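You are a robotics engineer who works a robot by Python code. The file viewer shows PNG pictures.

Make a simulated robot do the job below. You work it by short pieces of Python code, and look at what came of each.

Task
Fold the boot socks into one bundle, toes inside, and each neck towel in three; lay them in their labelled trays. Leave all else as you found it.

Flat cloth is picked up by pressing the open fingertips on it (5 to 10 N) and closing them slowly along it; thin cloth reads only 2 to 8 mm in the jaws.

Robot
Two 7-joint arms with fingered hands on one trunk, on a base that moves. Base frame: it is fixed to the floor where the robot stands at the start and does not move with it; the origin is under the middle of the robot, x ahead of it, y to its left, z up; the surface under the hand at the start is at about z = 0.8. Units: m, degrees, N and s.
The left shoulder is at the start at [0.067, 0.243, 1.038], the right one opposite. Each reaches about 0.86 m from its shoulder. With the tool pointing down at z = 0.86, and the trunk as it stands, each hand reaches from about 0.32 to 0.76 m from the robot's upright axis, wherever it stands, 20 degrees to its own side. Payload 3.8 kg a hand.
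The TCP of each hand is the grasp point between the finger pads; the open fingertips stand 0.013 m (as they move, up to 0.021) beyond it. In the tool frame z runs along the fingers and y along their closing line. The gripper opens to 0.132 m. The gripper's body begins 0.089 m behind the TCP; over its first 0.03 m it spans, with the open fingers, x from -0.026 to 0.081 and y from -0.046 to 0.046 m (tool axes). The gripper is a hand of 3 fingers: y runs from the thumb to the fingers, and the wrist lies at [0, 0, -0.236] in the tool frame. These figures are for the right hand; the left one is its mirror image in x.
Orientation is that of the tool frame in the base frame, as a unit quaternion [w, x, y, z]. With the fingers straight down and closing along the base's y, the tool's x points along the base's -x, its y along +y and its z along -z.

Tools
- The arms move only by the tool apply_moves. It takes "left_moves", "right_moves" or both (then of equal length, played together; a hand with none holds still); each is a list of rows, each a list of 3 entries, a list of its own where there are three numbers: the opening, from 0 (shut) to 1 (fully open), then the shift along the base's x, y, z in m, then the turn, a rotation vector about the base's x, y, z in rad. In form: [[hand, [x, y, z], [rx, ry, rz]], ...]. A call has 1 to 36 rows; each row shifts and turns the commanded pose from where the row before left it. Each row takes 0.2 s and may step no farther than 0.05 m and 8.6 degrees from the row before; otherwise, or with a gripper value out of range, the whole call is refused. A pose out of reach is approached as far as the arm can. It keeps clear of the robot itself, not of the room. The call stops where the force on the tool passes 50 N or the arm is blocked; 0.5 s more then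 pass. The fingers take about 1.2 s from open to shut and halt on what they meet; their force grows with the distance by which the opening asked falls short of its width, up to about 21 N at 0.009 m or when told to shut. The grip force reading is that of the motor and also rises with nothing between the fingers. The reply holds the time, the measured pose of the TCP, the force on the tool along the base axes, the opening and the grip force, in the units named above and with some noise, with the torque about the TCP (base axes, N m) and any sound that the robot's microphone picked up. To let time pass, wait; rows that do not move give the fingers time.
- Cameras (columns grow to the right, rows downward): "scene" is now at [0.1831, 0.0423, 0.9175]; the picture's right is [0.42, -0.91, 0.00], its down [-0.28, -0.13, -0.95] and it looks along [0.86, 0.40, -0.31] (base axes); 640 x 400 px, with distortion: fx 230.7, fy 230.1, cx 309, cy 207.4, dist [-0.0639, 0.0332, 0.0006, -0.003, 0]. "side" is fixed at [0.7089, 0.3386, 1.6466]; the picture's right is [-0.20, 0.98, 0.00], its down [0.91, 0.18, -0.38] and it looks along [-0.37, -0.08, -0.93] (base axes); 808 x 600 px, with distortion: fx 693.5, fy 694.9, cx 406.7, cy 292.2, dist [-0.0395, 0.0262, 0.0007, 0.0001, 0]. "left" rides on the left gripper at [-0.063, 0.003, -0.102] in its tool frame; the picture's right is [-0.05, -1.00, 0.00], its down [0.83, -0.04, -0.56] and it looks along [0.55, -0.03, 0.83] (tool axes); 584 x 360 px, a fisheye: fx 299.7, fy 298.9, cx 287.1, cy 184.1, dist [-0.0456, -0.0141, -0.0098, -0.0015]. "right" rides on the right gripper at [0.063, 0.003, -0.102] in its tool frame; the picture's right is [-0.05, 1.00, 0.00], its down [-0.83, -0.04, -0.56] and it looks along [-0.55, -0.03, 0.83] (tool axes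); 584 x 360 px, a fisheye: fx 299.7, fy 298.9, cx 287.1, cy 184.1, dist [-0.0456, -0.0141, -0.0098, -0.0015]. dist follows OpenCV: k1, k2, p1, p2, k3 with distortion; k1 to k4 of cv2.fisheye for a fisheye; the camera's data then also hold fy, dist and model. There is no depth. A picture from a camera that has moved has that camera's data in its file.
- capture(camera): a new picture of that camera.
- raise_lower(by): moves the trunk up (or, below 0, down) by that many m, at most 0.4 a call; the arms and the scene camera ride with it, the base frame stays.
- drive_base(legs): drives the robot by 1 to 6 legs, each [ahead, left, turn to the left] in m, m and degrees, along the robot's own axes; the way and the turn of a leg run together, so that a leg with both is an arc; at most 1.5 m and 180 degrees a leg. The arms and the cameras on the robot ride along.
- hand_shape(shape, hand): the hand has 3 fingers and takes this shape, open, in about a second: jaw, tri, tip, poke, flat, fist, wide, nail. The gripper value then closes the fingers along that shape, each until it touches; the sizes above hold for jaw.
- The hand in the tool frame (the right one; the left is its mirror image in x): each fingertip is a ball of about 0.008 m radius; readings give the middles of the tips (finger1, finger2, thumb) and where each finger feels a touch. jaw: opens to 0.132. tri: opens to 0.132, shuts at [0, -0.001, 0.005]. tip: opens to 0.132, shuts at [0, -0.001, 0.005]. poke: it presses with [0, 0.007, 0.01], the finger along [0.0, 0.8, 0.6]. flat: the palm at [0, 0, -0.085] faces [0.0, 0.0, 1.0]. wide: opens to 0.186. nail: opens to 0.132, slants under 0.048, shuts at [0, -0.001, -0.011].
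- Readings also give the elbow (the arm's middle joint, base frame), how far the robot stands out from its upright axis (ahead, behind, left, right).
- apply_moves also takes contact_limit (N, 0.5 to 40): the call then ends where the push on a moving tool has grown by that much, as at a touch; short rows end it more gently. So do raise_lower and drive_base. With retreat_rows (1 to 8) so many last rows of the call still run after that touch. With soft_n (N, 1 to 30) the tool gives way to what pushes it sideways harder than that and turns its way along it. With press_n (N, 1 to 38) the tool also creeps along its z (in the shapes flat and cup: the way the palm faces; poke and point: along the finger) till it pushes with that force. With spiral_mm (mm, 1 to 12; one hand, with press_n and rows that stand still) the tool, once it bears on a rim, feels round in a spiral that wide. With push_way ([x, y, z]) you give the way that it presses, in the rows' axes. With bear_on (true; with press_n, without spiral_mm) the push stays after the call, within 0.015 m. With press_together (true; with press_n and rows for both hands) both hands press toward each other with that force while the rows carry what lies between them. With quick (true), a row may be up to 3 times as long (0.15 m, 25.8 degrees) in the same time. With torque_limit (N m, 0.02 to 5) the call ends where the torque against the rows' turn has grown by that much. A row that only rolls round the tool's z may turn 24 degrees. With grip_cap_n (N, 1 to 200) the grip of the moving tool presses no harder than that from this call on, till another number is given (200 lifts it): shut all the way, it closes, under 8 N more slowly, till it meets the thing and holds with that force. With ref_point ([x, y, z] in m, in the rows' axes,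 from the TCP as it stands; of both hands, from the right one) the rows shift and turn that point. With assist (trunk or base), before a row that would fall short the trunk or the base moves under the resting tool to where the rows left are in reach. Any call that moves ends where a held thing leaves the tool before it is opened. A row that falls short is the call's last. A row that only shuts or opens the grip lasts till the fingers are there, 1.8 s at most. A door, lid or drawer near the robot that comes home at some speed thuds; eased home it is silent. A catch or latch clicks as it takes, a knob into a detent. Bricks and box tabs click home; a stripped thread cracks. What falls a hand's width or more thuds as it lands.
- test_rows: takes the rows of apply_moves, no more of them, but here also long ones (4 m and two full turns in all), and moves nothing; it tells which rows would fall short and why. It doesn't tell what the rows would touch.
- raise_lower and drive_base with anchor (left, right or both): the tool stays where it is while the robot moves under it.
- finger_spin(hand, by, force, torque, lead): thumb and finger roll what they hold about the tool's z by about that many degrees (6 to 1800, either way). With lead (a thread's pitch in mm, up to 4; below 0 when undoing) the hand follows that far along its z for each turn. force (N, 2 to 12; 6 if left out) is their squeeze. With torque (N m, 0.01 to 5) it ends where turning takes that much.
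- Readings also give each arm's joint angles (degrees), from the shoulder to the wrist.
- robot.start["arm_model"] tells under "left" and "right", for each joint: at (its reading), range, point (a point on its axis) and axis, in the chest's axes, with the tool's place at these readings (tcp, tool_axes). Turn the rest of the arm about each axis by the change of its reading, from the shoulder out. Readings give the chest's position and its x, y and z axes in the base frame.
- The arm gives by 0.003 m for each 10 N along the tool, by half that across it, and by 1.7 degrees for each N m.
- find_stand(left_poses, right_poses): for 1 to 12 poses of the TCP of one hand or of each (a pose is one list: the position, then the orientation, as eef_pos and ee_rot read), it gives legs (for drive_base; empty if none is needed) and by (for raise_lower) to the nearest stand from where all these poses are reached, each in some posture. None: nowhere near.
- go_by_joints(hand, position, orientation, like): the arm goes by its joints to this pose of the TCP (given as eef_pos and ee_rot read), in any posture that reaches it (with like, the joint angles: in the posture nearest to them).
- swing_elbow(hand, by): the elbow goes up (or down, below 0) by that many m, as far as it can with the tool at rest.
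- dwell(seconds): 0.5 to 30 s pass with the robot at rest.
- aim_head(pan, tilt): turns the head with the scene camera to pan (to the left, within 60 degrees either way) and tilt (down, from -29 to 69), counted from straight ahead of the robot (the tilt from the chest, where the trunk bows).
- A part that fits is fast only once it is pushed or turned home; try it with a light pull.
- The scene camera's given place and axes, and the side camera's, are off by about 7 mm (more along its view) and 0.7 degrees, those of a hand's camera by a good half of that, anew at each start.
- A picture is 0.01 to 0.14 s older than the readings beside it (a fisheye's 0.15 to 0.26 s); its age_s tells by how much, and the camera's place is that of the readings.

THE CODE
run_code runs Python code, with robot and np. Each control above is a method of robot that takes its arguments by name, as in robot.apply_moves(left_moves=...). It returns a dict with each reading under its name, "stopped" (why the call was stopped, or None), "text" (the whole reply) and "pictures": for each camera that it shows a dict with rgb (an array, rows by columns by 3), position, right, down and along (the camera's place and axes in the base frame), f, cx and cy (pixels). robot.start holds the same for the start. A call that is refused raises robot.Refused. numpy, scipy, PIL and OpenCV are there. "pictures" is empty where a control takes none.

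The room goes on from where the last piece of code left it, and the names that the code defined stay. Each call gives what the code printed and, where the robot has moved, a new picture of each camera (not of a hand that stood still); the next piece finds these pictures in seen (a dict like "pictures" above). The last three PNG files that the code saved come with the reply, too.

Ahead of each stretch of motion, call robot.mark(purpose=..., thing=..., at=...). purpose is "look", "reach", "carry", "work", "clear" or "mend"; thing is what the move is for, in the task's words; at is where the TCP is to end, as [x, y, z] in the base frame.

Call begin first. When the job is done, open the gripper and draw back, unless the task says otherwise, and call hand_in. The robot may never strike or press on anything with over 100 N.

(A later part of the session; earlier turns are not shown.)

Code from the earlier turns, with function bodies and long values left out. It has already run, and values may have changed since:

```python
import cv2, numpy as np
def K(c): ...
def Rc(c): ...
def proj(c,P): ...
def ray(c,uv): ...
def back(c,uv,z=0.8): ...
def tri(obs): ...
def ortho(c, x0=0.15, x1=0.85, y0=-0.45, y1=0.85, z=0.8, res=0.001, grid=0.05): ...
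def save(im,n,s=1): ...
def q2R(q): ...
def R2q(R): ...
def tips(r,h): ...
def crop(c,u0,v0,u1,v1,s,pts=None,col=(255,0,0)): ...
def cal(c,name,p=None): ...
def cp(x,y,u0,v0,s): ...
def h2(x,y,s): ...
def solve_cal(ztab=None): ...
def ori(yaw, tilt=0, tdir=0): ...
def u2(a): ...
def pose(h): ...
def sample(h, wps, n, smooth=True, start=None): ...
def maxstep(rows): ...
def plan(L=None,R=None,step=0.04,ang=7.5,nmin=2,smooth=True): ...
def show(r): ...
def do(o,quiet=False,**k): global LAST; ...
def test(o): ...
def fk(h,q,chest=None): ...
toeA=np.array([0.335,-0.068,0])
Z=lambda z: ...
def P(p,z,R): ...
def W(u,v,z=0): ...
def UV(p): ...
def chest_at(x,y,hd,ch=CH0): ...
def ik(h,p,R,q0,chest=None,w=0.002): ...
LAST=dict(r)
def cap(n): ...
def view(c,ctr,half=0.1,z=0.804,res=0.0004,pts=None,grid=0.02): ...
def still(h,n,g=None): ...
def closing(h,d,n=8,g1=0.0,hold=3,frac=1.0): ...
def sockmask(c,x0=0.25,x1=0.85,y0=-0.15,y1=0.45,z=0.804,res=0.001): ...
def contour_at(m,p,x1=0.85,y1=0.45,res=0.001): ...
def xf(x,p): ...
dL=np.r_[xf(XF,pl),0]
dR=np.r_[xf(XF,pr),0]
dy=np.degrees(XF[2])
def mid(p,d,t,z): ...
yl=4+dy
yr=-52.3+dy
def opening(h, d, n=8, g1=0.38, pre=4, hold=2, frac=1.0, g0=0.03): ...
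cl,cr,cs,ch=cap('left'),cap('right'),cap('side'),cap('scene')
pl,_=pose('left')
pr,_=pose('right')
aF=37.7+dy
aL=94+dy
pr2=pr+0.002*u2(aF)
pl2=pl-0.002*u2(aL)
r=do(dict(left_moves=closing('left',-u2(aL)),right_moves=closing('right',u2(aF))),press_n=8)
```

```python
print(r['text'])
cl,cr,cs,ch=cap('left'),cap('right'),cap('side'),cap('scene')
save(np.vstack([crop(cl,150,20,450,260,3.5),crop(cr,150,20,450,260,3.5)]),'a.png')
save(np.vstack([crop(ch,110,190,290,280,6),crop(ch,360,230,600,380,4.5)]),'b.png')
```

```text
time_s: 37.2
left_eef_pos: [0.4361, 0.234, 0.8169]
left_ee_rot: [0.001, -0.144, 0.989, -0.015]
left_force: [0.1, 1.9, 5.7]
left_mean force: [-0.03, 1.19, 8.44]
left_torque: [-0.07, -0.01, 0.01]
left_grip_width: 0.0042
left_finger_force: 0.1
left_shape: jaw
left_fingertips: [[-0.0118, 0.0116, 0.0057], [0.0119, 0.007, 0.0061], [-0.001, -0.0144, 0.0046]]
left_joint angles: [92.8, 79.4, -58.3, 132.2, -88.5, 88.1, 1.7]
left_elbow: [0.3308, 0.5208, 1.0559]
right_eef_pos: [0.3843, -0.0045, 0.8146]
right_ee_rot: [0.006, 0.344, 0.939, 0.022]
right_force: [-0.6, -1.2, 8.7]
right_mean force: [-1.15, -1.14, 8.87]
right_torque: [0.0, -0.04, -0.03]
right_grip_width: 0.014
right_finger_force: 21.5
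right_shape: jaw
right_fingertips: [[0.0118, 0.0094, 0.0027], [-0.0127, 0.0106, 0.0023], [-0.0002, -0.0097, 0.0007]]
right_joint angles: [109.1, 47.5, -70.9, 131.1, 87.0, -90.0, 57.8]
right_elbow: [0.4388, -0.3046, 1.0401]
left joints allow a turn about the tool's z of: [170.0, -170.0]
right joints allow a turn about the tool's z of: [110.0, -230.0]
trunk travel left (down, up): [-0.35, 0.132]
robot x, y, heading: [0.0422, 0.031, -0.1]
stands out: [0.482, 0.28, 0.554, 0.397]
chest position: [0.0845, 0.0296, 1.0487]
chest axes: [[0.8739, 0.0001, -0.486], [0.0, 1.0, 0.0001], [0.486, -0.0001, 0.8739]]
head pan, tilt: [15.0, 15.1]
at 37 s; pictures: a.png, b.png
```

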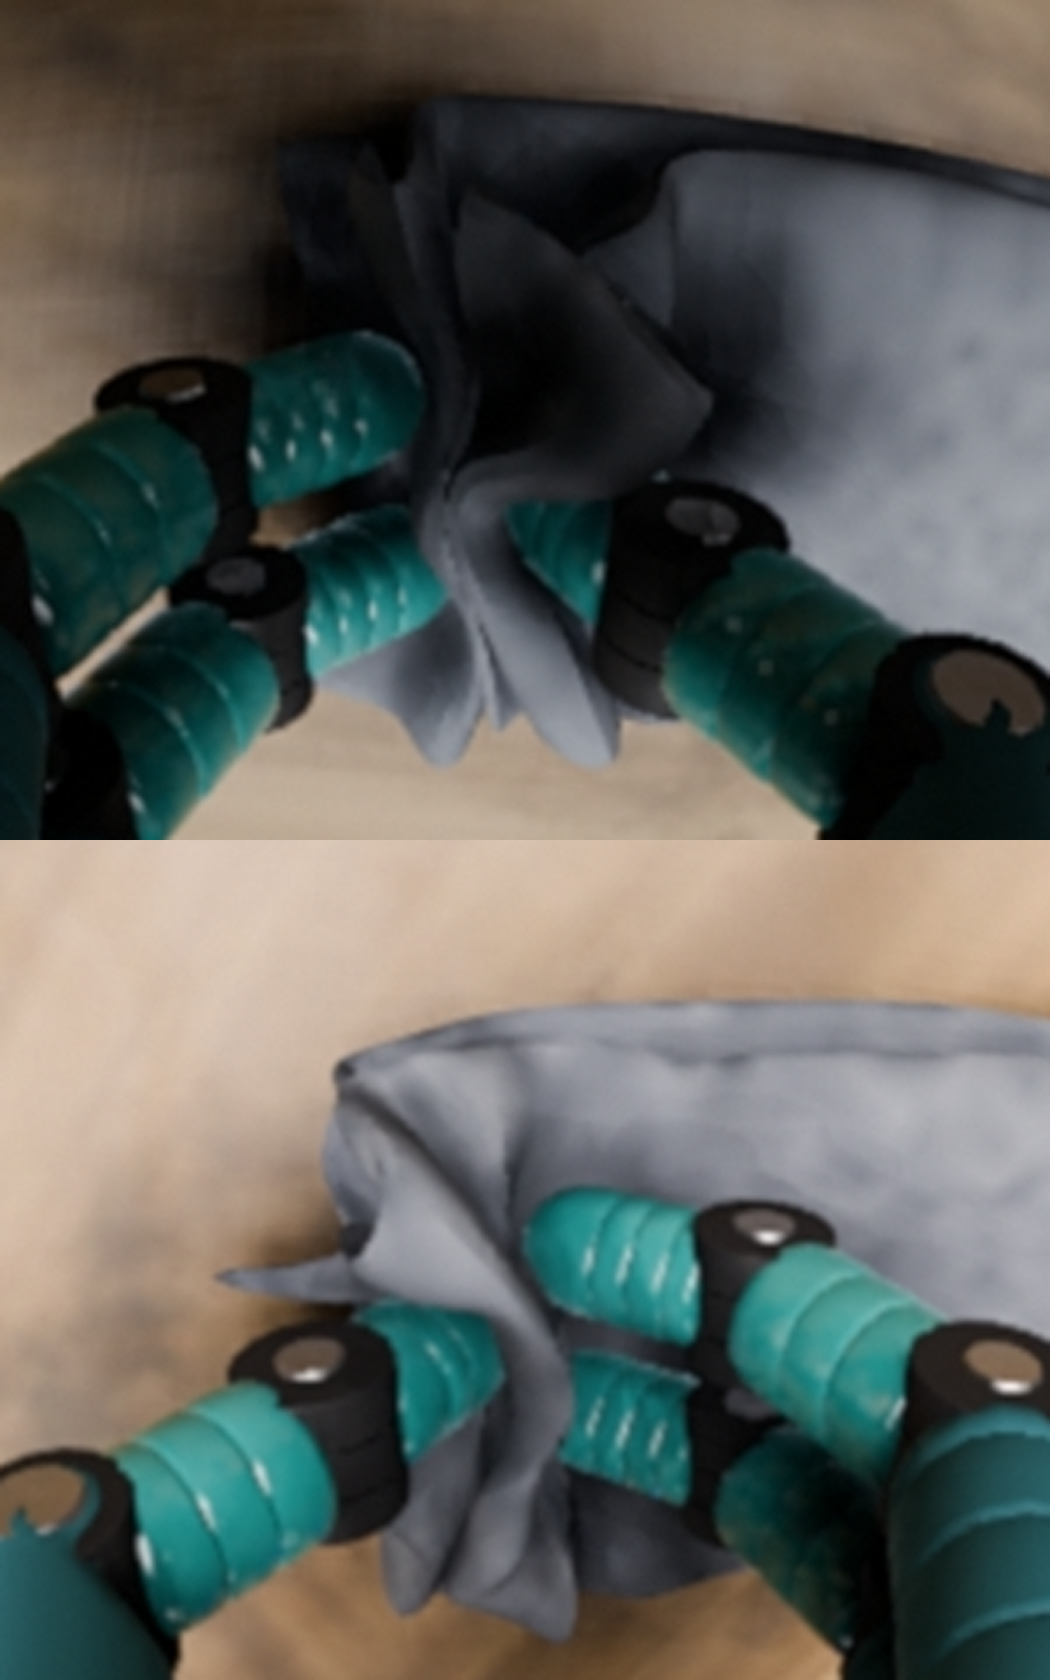

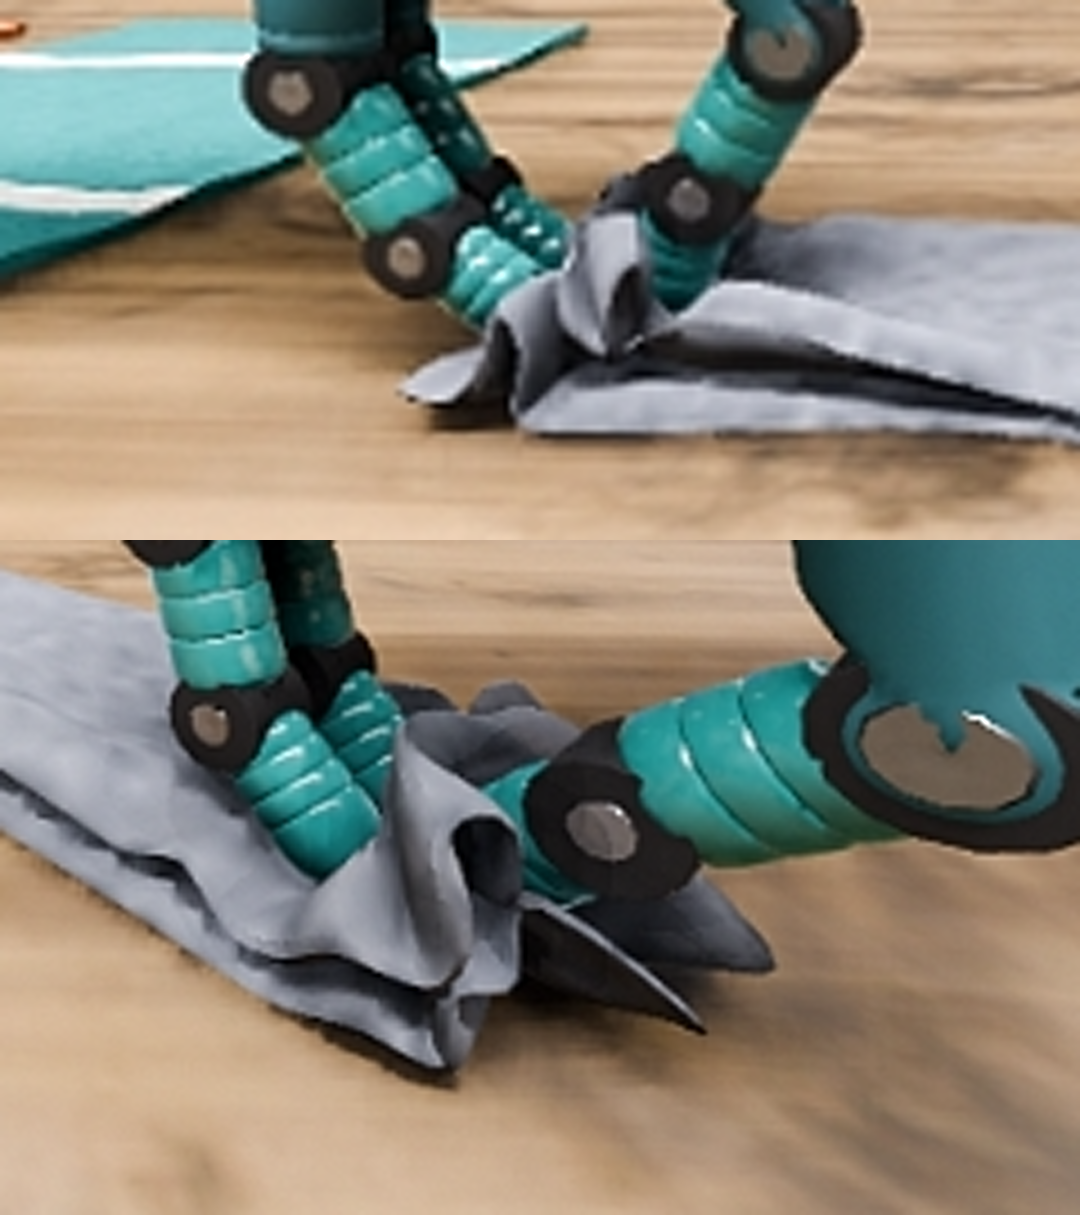

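```python
pr,_=pose('right'); F1=np.array([0.432,0.046,0]); land=np.array([0.439,0.106,0.832])
robot.mark(purpose="work",thing="boot socks, fold the toes in",at=land.tolist())
o=plan(R=[(.45,mid(pr,F1,.3,.858),ori(yr+4,1,aF),0),(1,F1+Z(.882),ori(yr+17),0)],step=0.018)
o['left_moves']=still('left',len(o['right_moves']),0.0)
t=test(o)
if 'short' not in t['text']: r=do(o)
```

```text
7 rows: every row is in reach
left fingertips at the last pose, as now bent (base frame): [[0.446, 0.247, 0.809], [0.423, 0.237, 0.808], [0.441, 0.219, 0.81]]
right fingertips at the last pose, as now bent (base frame): [[0.426, 0.059, 0.876], [0.448, 0.05, 0.876], [0.429, 0.037, 0.878]]
t 39.2 stopped: None
  left [0.4375, 0.2326, 0.8172] F [0.4, 1.5, 4.9] w 0.0031 gf 20.8 q [92.8, 79.3, -58.3, 132.3, -88.6, 88.0, 1.8]
  right [0.4327, 0.0447, 0.8807] F [0.0, -0.5, -0.5] w 0.0109 gf 21.6 q [117.8, 39.4, -66.5, 112.5, 96.4, -96.6, 33.0]
at 39 s; pictures: scene, right, side
```

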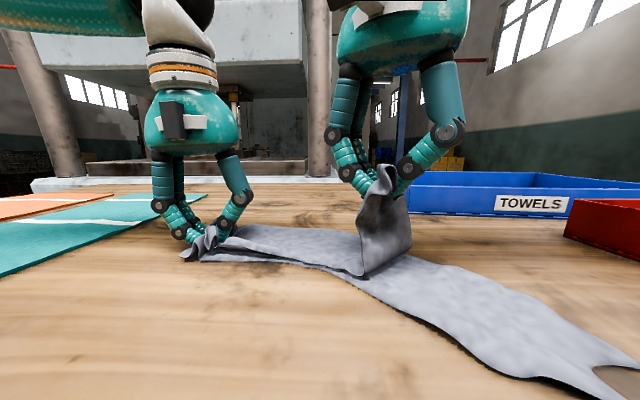

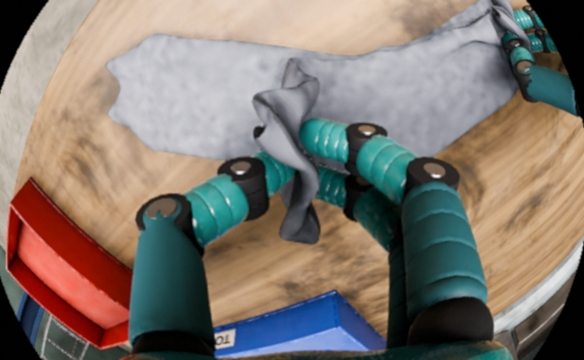

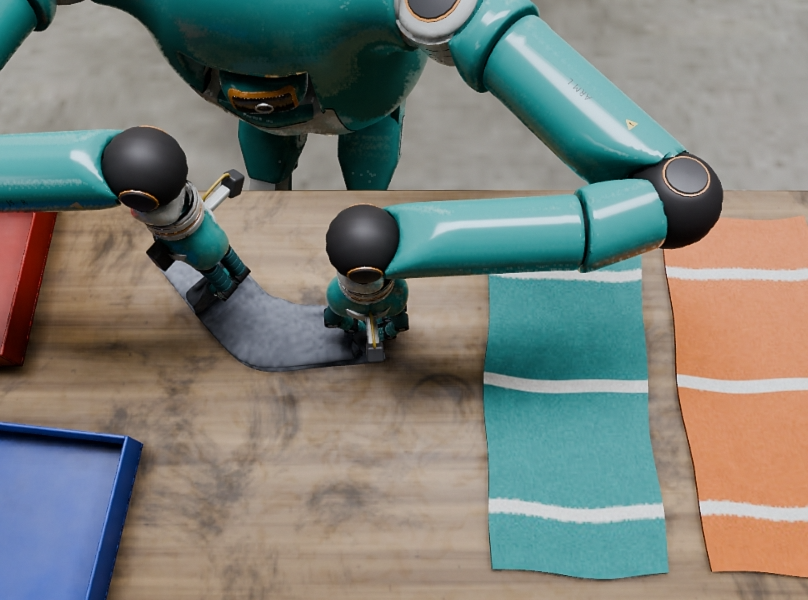

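```python
pr,_=pose('right'); land=np.array([0.439,0.106,0.829])
o=plan(R=[(.5,mid(pr,land,.68,.866),ori(yr+28),0),(1,land,ori(yr+33),0)],step=0.018)
t=test(o)
if 'short' not in t['text']: r=do(o)
cr,ch=cap('right'),cap('scene')
save(np.vstack([crop(cr,150,20,450,260,3.5),crop(ch,150,160,450,320,3.5)]),'a.png')
```

```text
6 rows: every row is in reach
right fingertips at the last pose, as now bent (base frame): [[0.428, 0.118, 0.824], [0.452, 0.115, 0.824], [0.438, 0.099, 0.827]]
t 40.7 stopped: None
  left [0.4374, 0.2327, 0.8171] F [-1.1, 1.2, 5.1] w 0.0031 gf 21.6 q [92.6, 79.2, -58.5, 132.2, -88.8, 87.9, 1.8]
  right [0.438, 0.1082, 0.8288] F [1.0, -0.6, 0.5] w 0.0103 gf 21.3 q [116.3, 27.6, -72.3, 101.5, 89.7, -92.8, 16.0]
at 41 s; pictures: scene, right, side, a.png
```

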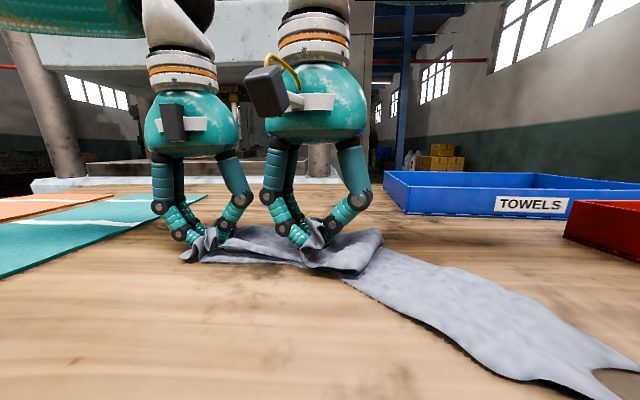

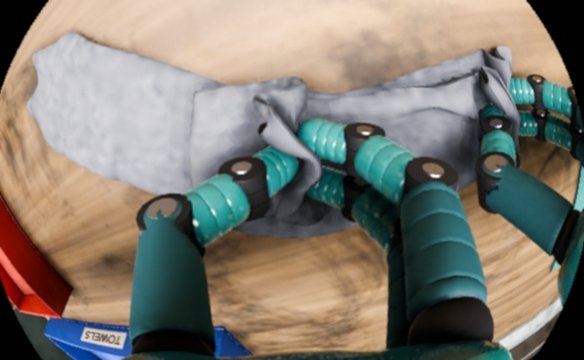

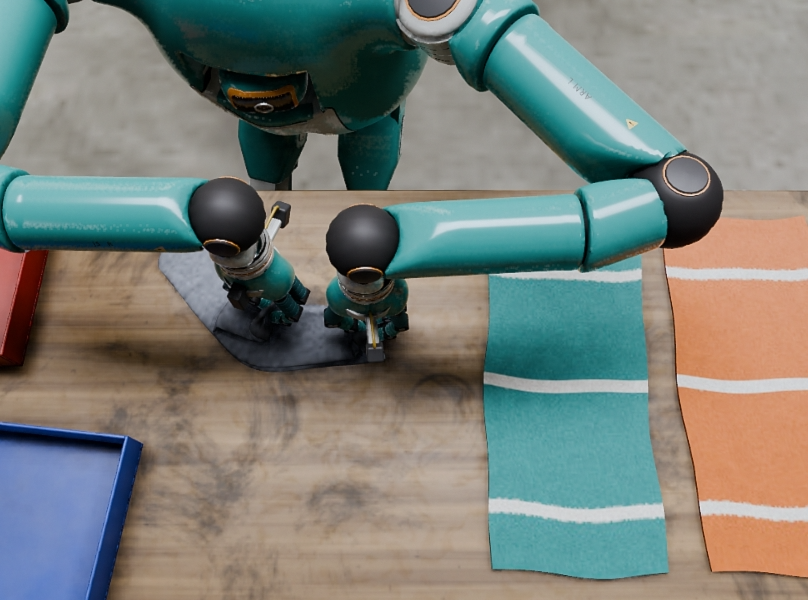

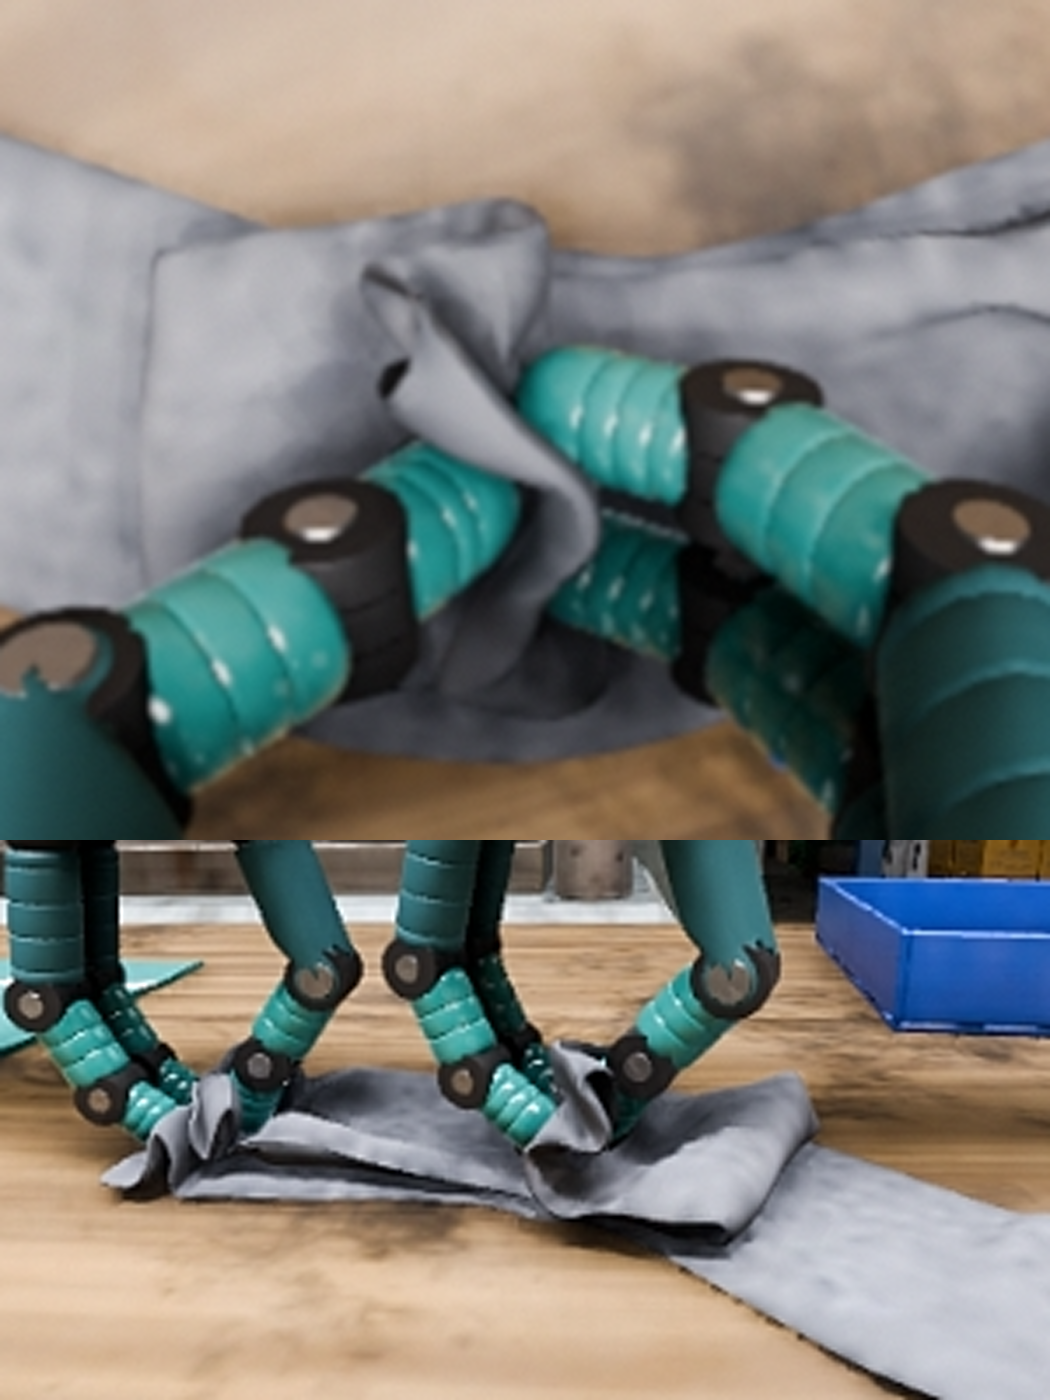

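```python
pr,_=pose('right')
toeA2=toeA+0.042*u2(aF)
robot.mark(purpose="reach",thing="lower boot sock's toe",at=[float(toeA2[0]),float(toeA2[1]),0.816])
y2=yr+33
o=plan(R=[(.12,pr+np.array([0.005,-0.002,0.001]),ori(y2),0.08),(.28,pr+np.array([0.005,-0.008,0.006]),ori(y2),0.2),(.5,pr+np.array([0.0,-0.02,0.05]),ori(y2-5),0.26),(.8,toeA2+np.array([0.02,0.025,.872]),ori(yr+5),.3),(1,toeA2+Z(.842),ori(yr),.3)],step=0.035)
t=test(o)
if 'short' not in t['text']: r=do(o)
cr,ch,cs=cap('right'),cap('scene'),cap('side')
save(np.vstack([crop(cs,130,200,430,400,3.5),crop(ch,150,190,450,320,3.5)]),'a.png')
save(view(cr,pose('right')[0],0.08,.804,0.0003,pts=tips(LAST,'right')),'b.png')
```

```text
14 rows: every row is in reach
right fingertips at the last pose, as now bent (base frame): [[0.36, -0.023, 0.838], [0.379, -0.038, 0.837], [0.358, -0.044, 0.84]]
t 43.9 stopped: None
  left [0.4374, 0.2328, 0.8171] F [0.3, 0.7, 5.5] w 0.003 gf 21.2 q [92.5, 79.2, -58.5, 132.2, -88.9, 87.8, 1.7]
  right [0.364, -0.0368, 0.8418] F [-0.2, 0.6, 0.3] w 0.0381 gf 0.0 q [110.6, 52.2, -67.6, 136.4, 94.0, -92.6, 59.4]
at 44 s; pictures: scene, right, side, a.png, b.png
```

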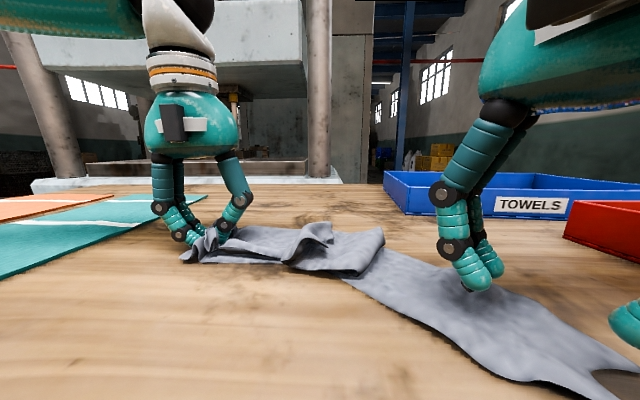

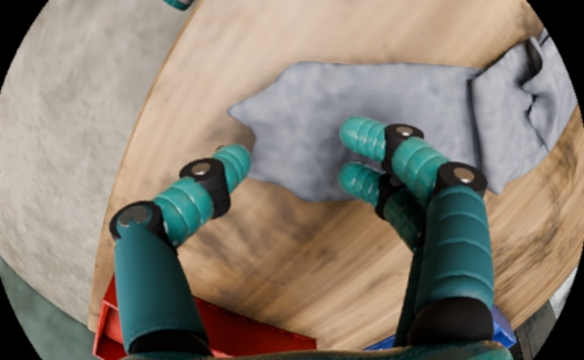

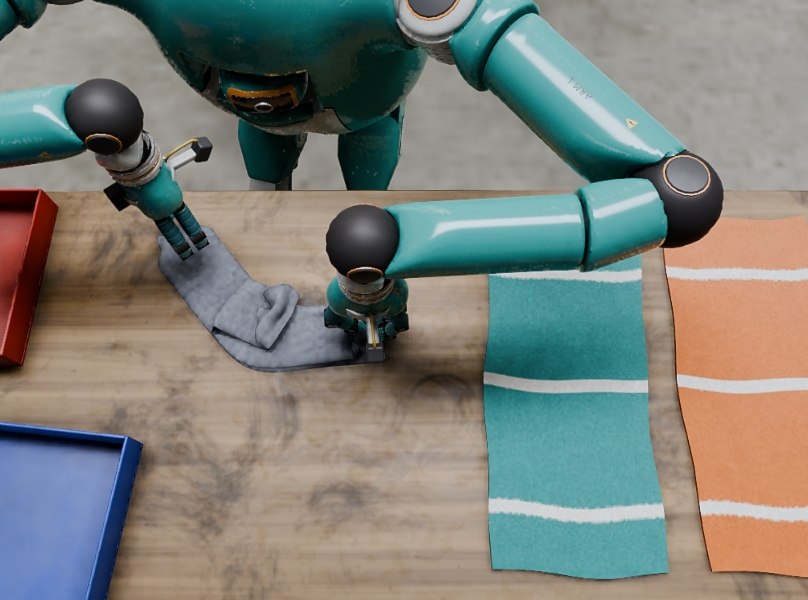

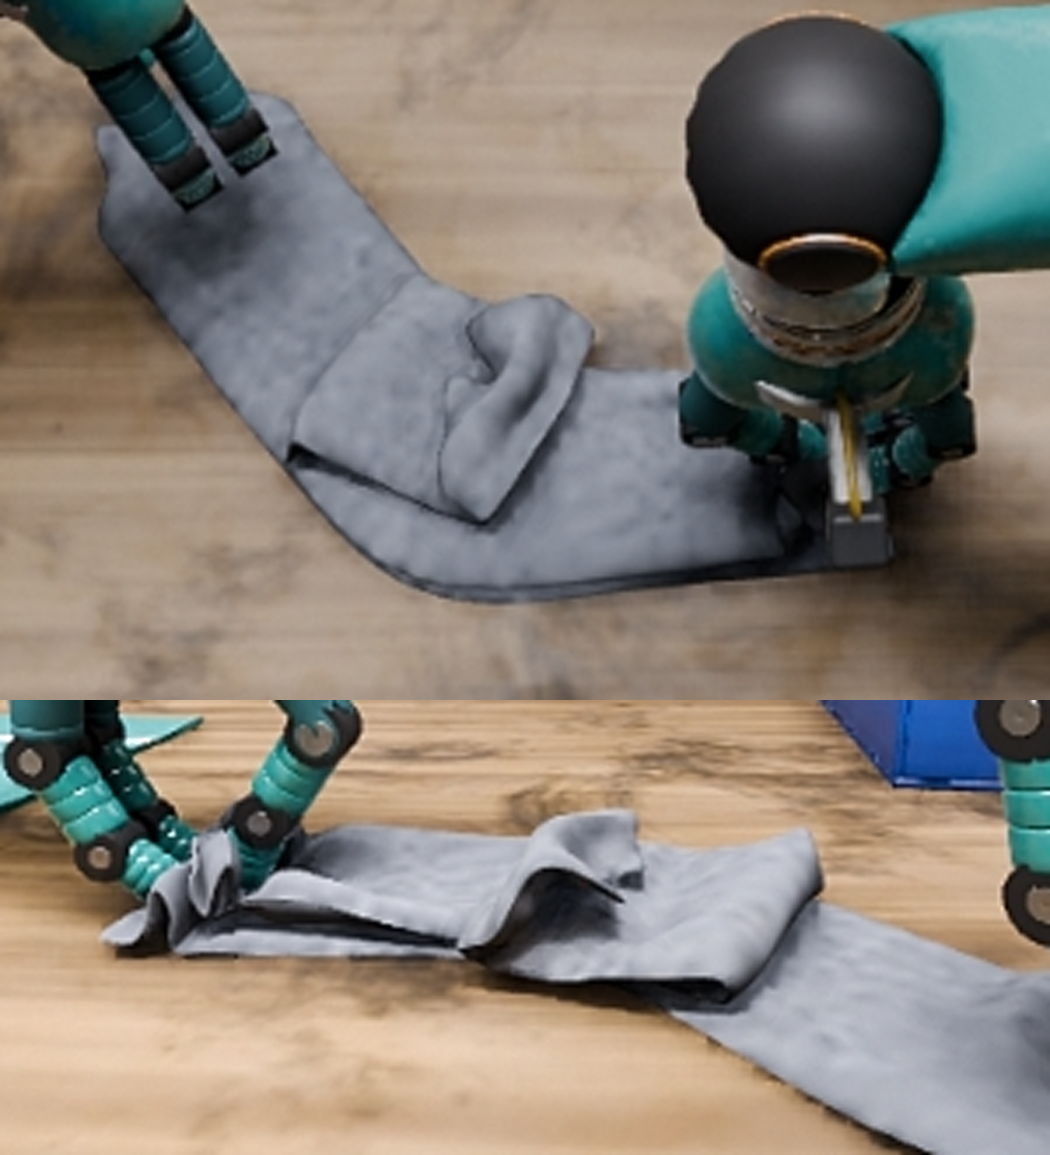

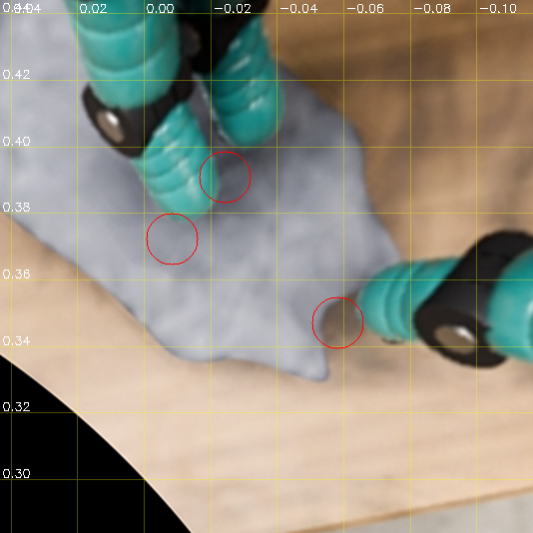

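```python
pr,_=pose('right')
p=pr-0.0045*u2(aF); p[2]=0.820
r=do(plan(R=[(1,p,ori(yr,3.5,aF),.215)],step=0.008))
r=do(dict(right_moves=still('right',5)),press_n=7); print(r['right_torque'])
r=do(dict(right_moves=closing('right',u2(aF),n=6,hold=4)),press_n=7); print(r['right_fingertips'])
cr,ch=cap('right'),cap('scene')
save(np.vstack([crop(cr,150,20,450,260,3.5),crop(ch,340,240,640,400,3.5)]),'a.png')
```

```text
t 44.9 stopped: None
  left [0.4374, 0.2327, 0.8171] F [0.9, 0.4, 3.9] w 0.003 gf 20.7 q [92.5, 79.2, -58.6, 132.2, -88.9, 87.8, 1.7]
  right [0.3599, -0.0404, 0.8205] F [-0.4, 0.3, -0.4] w 0.0283 gf 0.1 q [106.8, 53.9, -69.1, 140.1, 87.3, -89.8, 60.1]
t 46.1 stopped: None
  left [0.4373, 0.2327, 0.8171] F [0.4, 0.3, 6.1] w 0.003 gf 21.8 q [92.4, 79.2, -58.6, 132.2, -89.0, 87.8, 1.7]
  right [0.3604, -0.04, 0.8158] F [0.2, -0.9, 8.2] w 0.029 gf 0.0 q [106.4, 53.6, -69.5, 139.9, 86.5, -89.8, 59.9]
[-0.16, 0.09, -0.03]
t 48.4 stopped: None
  left [0.4373, 0.2327, 0.8171] F [-0.6, 0.3, 6.4] w 0.003 gf 21.0 q [92.5, 79.2, -58.6, 132.2, -89.0, 87.8, 1.7]
  right [0.3678, -0.0301, 0.8132] F [-0.1, -0.9, 5.0] w 0.0075 gf 20.9 q [106.6, 51.7, -69.9, 137.2, 85.8, -89.7, 59.0]
[[0.0118, 0.0069, 0.0028], [-0.0119, 0.0061, 0.0032], [-0.0003, -0.0062, 0.0003]]
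at 48 s; pictures: scene, right, side, a.png
```

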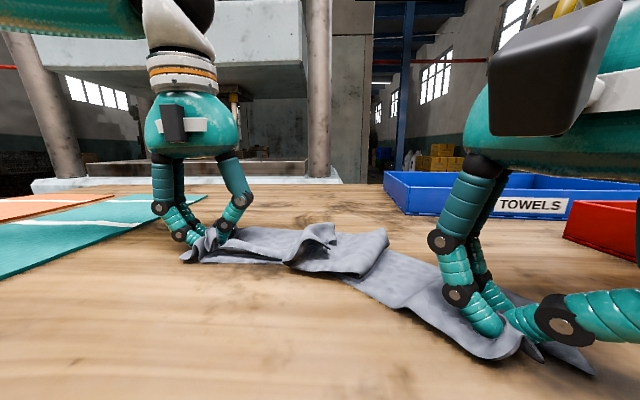

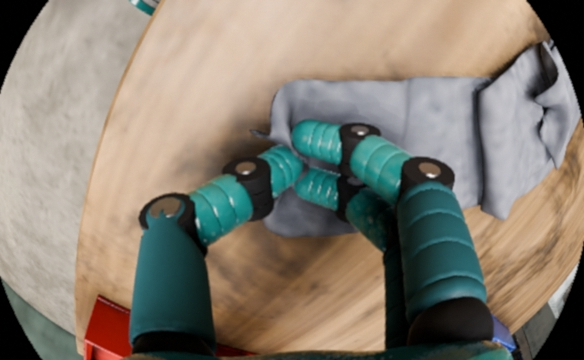

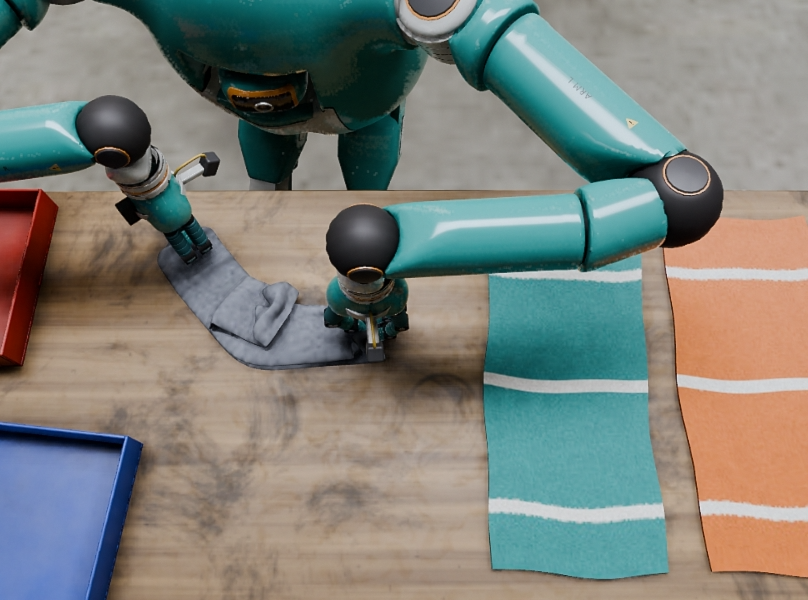

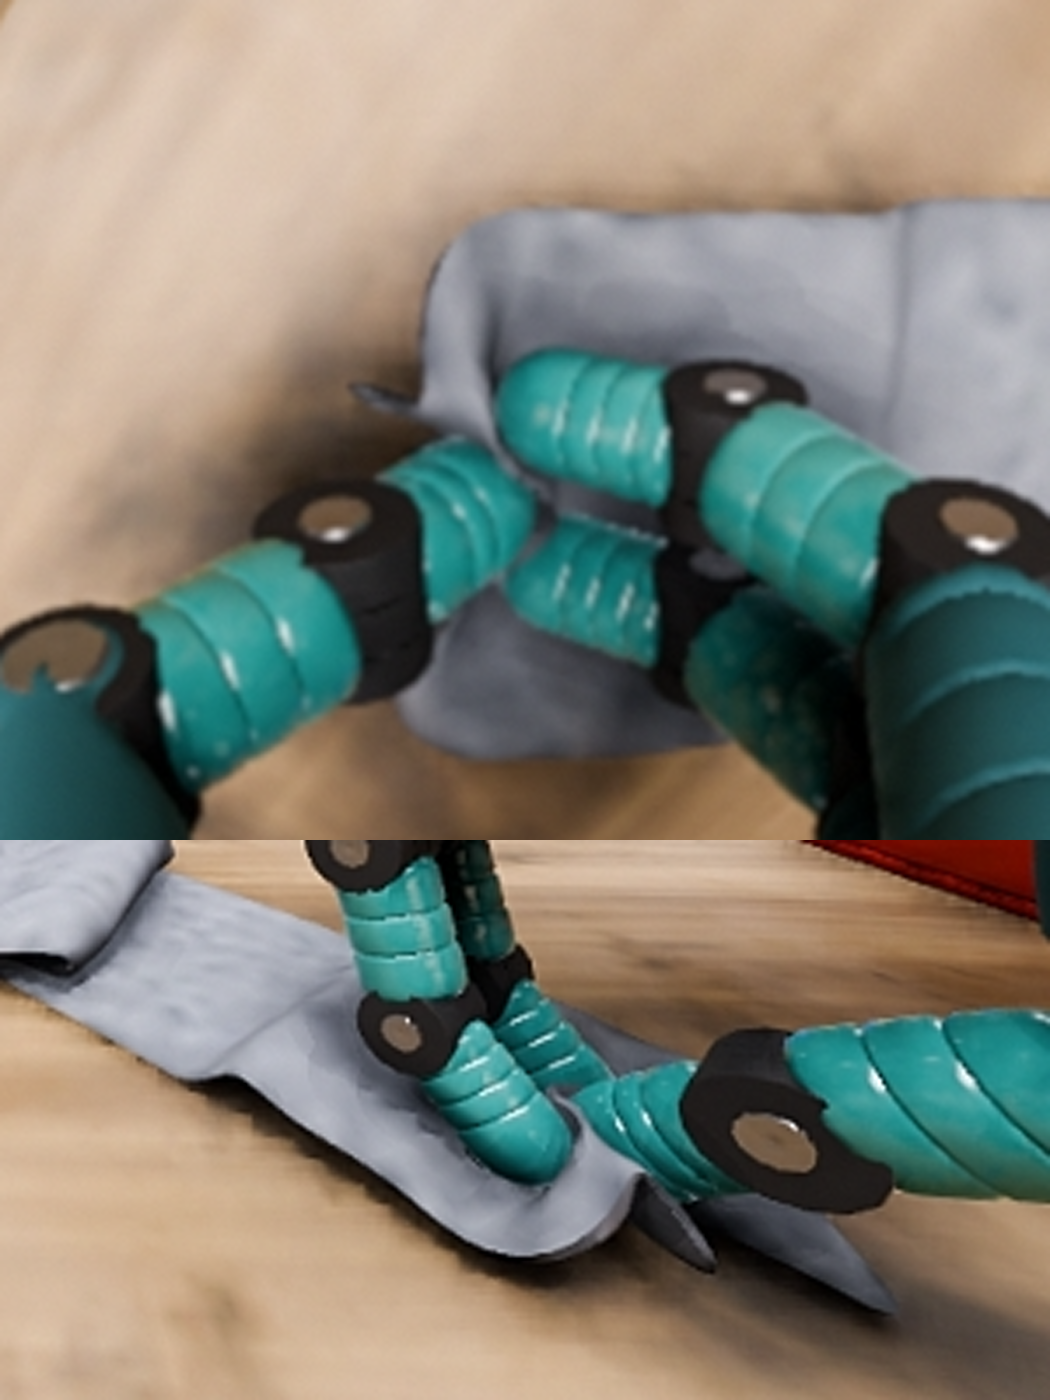

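```python
cs=cap('side'); cz=back(cs,[[248.6,279.1],[212.9,327.1]],.808); print(cz)
pr,_=pose('right'); F1=cz.mean(0); F1[2]=0; land=np.array([0.449,0.113,0.838])
robot.mark(purpose="work",thing="boot socks, fold the second toe in",at=land.tolist())
o=plan(R=[(.25,mid(pr,F1,.28,.868),ori(yr+3,2,aF),0),(.52,F1+Z(.902),ori(yr+14),0),(.78,mid(F1,land,.72,.88),ori(yr+24),0),(1,land,ori(yr+28),0)],step=0.022)
t=test(o)
if 'short' not in t['text']: r=do(o)
cr,ch=cap('right'),cap('scene')
save(np.vstack([crop(cr,150,20,450,260,3.5),crop(ch,150,160,450,320,3.5)]),'a.png')
```

```text
[[0.4021 0.0618 0.808 ]
 [0.4751 0.0357 0.808 ]]
17 rows: every row is in reach
right fingertips at the last pose, as now bent (base frame): [[0.44, 0.123, 0.833], [0.464, 0.117, 0.833], [0.449, 0.108, 0.836]]
t 52.1 stopped: None
  left [0.4373, 0.2326, 0.8171] F [-0.3, 0.9, 5.6] w 0.003 gf 21.6 q [92.5, 79.2, -58.5, 132.2, -88.9, 87.9, 1.7]
  right [0.4498, 0.1141, 0.8357] F [0.8, 0.6, -0.9] w 0.0055 gf 20.3 q [116.9, 26.9, -71.5, 98.5, 89.9, -93.3, 19.3]
at 52 s; pictures: scene, right, side, a.png
```

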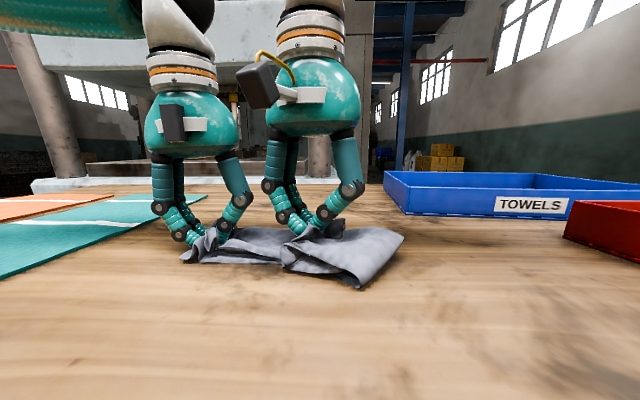

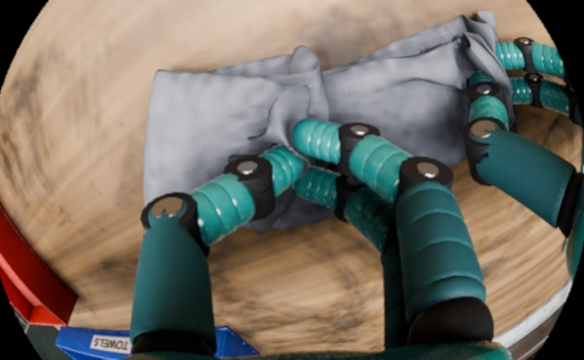

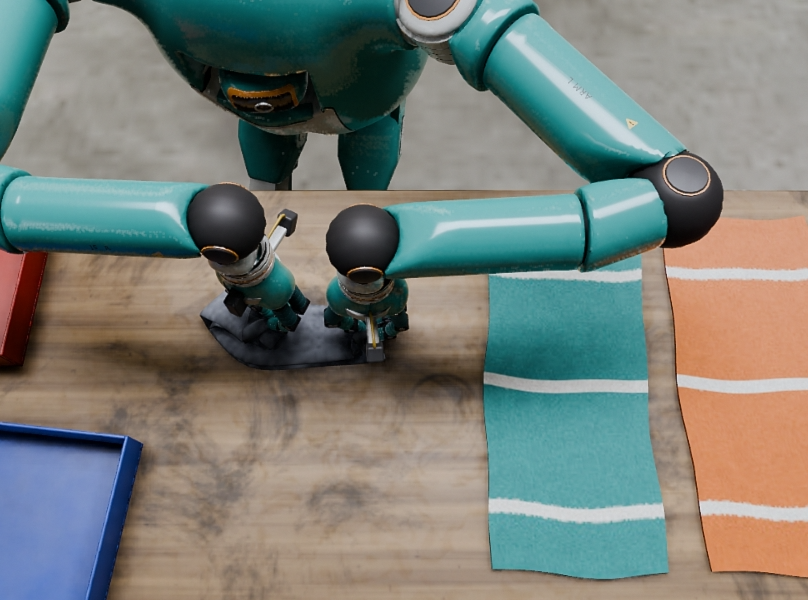

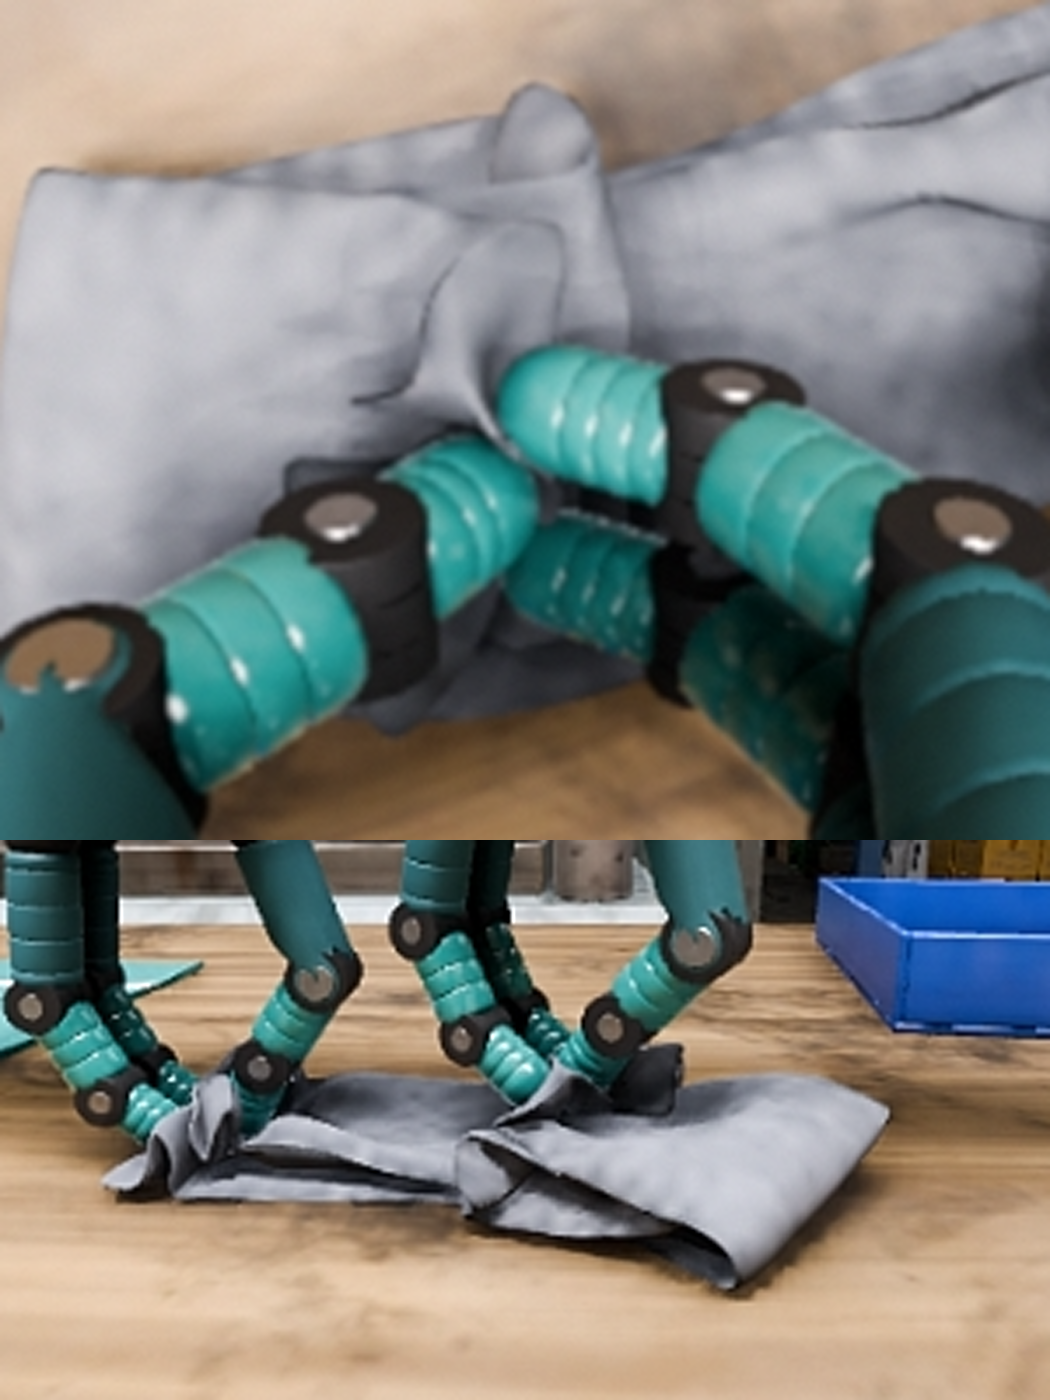

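```python
pr,_=pose('right'); park=np.array([0.44,-0.09,0.90])
robot.mark(purpose="clear",thing="boot socks' toes",at=park.tolist())
y2=yr+28
o=plan(R=[(.12,pr+np.array([0.0,0.0,0.001]),ori(y2),0.08),(.26,pr+np.array([0.0,0.0,0.012]),ori(y2),0.17),(.48,pr+np.array([0.0,-0.008,0.05]),ori(y2),0.24),(1,park,ori(y2),.35)],step=0.04)
t=test(o)
if 'short' not in t['text']: r=do(o)
ch,cs=cap('scene'),cap('side')
save(np.vstack([crop(cs,170,230,430,400,4),crop(ch,160,190,420,320,4)]),'a.png')
```

```text
15 rows: every row is in reach
right fingertips at the last pose, as now bent (base frame): [[0.43, -0.081, 0.896], [0.454, -0.087, 0.897], [0.439, -0.096, 0.899]]
t 55.9 stopped: None
  left [0.4373, 0.2326, 0.8171] F [-0.3, -0.8, 7.1] w 0.003 gf 21.0 q [92.4, 79.2, -58.5, 132.2, -88.9, 87.8, 1.7]
  right [0.4416, -0.089, 0.8989] F [1.0, -0.3, 0.5] w 0.0453 gf 0.1 q [109.9, 63.4, -58.3, 125.1, 101.3, -99.0, 10.1]
at 56 s; pictures: scene, right, side, a.png
```

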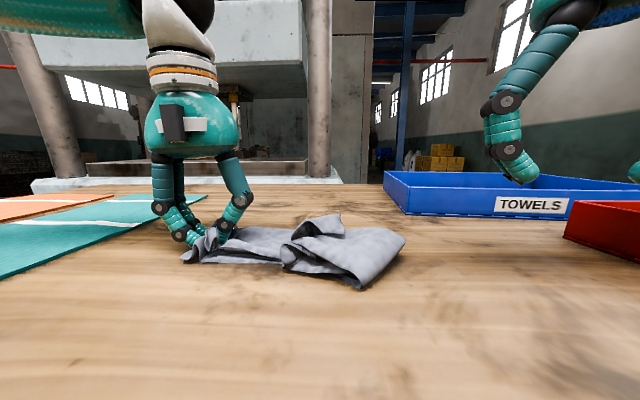

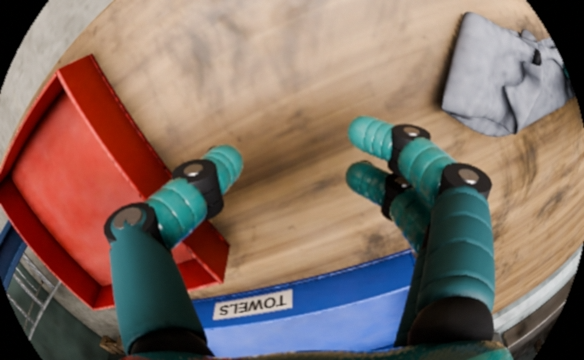

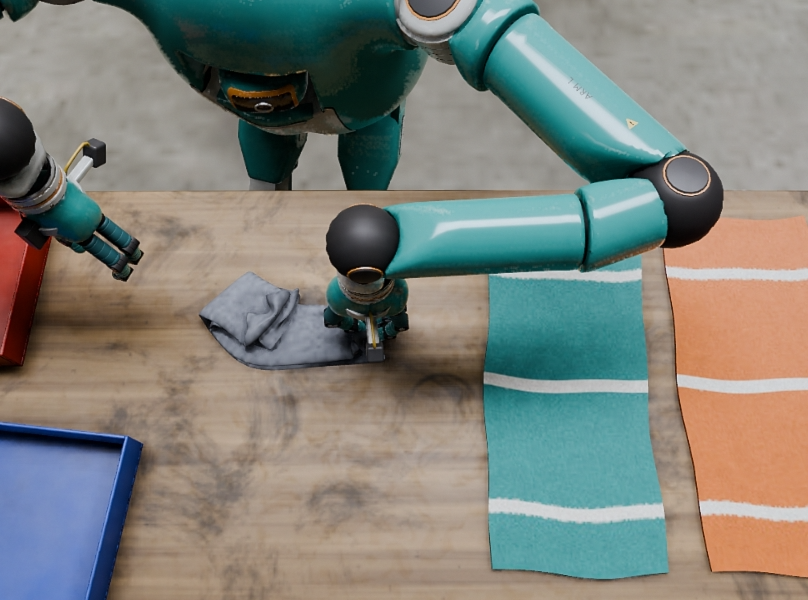

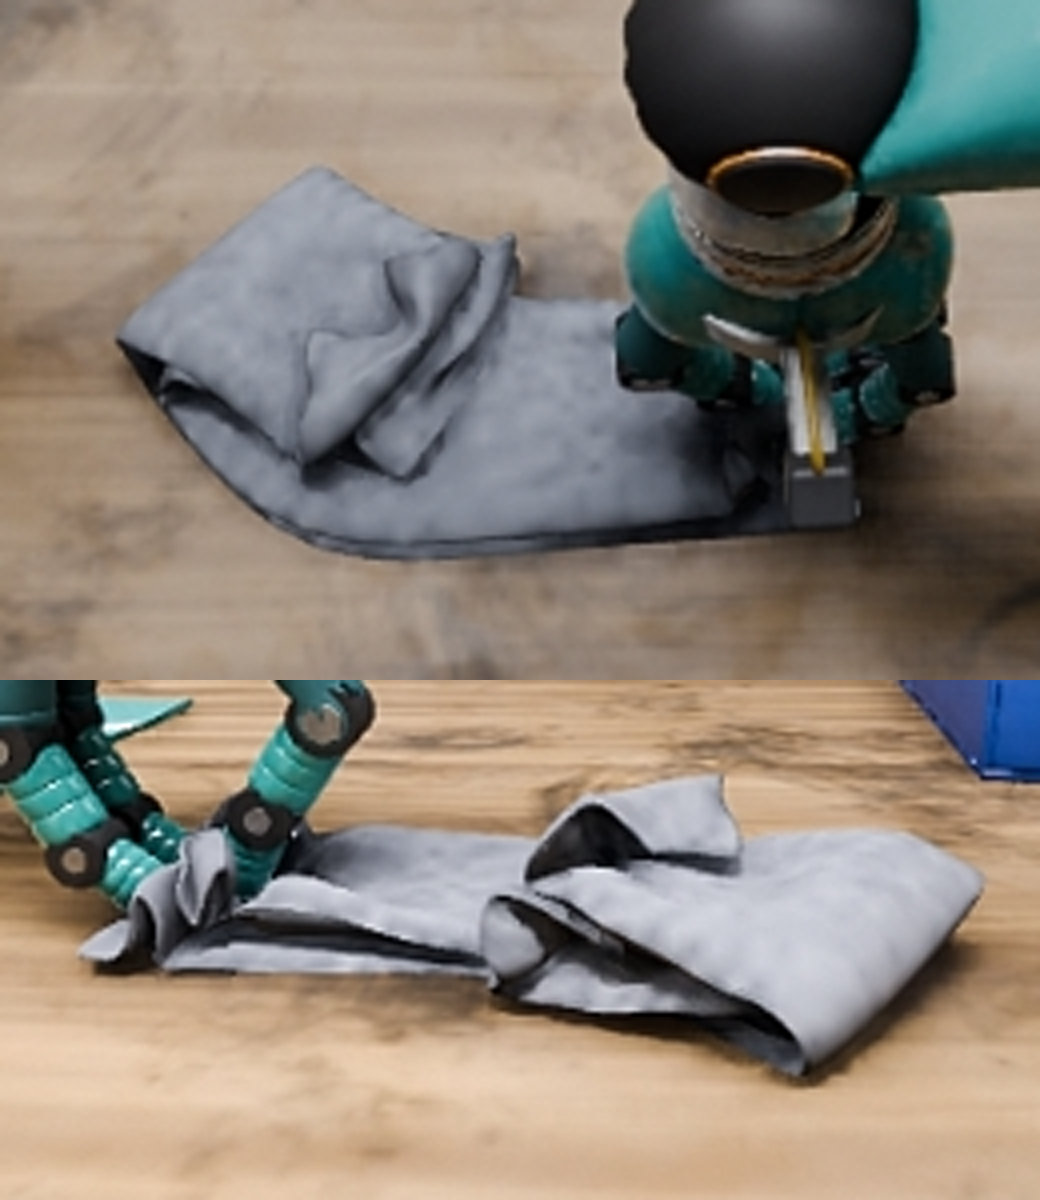

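```python
pl,_=pose('left'); F2=np.array([0.455,0.155,0]); land=np.array([0.441,0.078,0.848])
robot.mark(purpose="work",thing="boot socks, fold the cuffs over the toes",at=land.tolist())
o=plan(L=[(.45,mid(pl,F2,.28,.866),ori(yl-2,1,aL+180),0),(1,F2+Z(.897),ori(yl-13),0)],step=0.018)
t=test(o)
if 'short' not in t['text']: r=do(o)
```

```text
8 rows: every row is in reach
left fingertips at the last pose, as now bent (base frame): [[0.467, 0.163, 0.889], [0.443, 0.161, 0.889], [0.456, 0.144, 0.89]]
t 58.1 stopped: None
  left [0.4544, 0.1557, 0.894] F [-0.4, -0.3, 0.4] w 0.0031 gf 20.8 q [107.2, 62.8, -56.6, 122.6, -80.6, 100.8, -1.7]
  right [0.442, -0.0885, 0.899] F [-0.4, 0.8, -0.6] w 0.0453 gf 0.1 q [110.1, 63.2, -58.5, 125.0, 101.4, -99.1, 10.3]
at 58 s; pictures: scene, left, side
```

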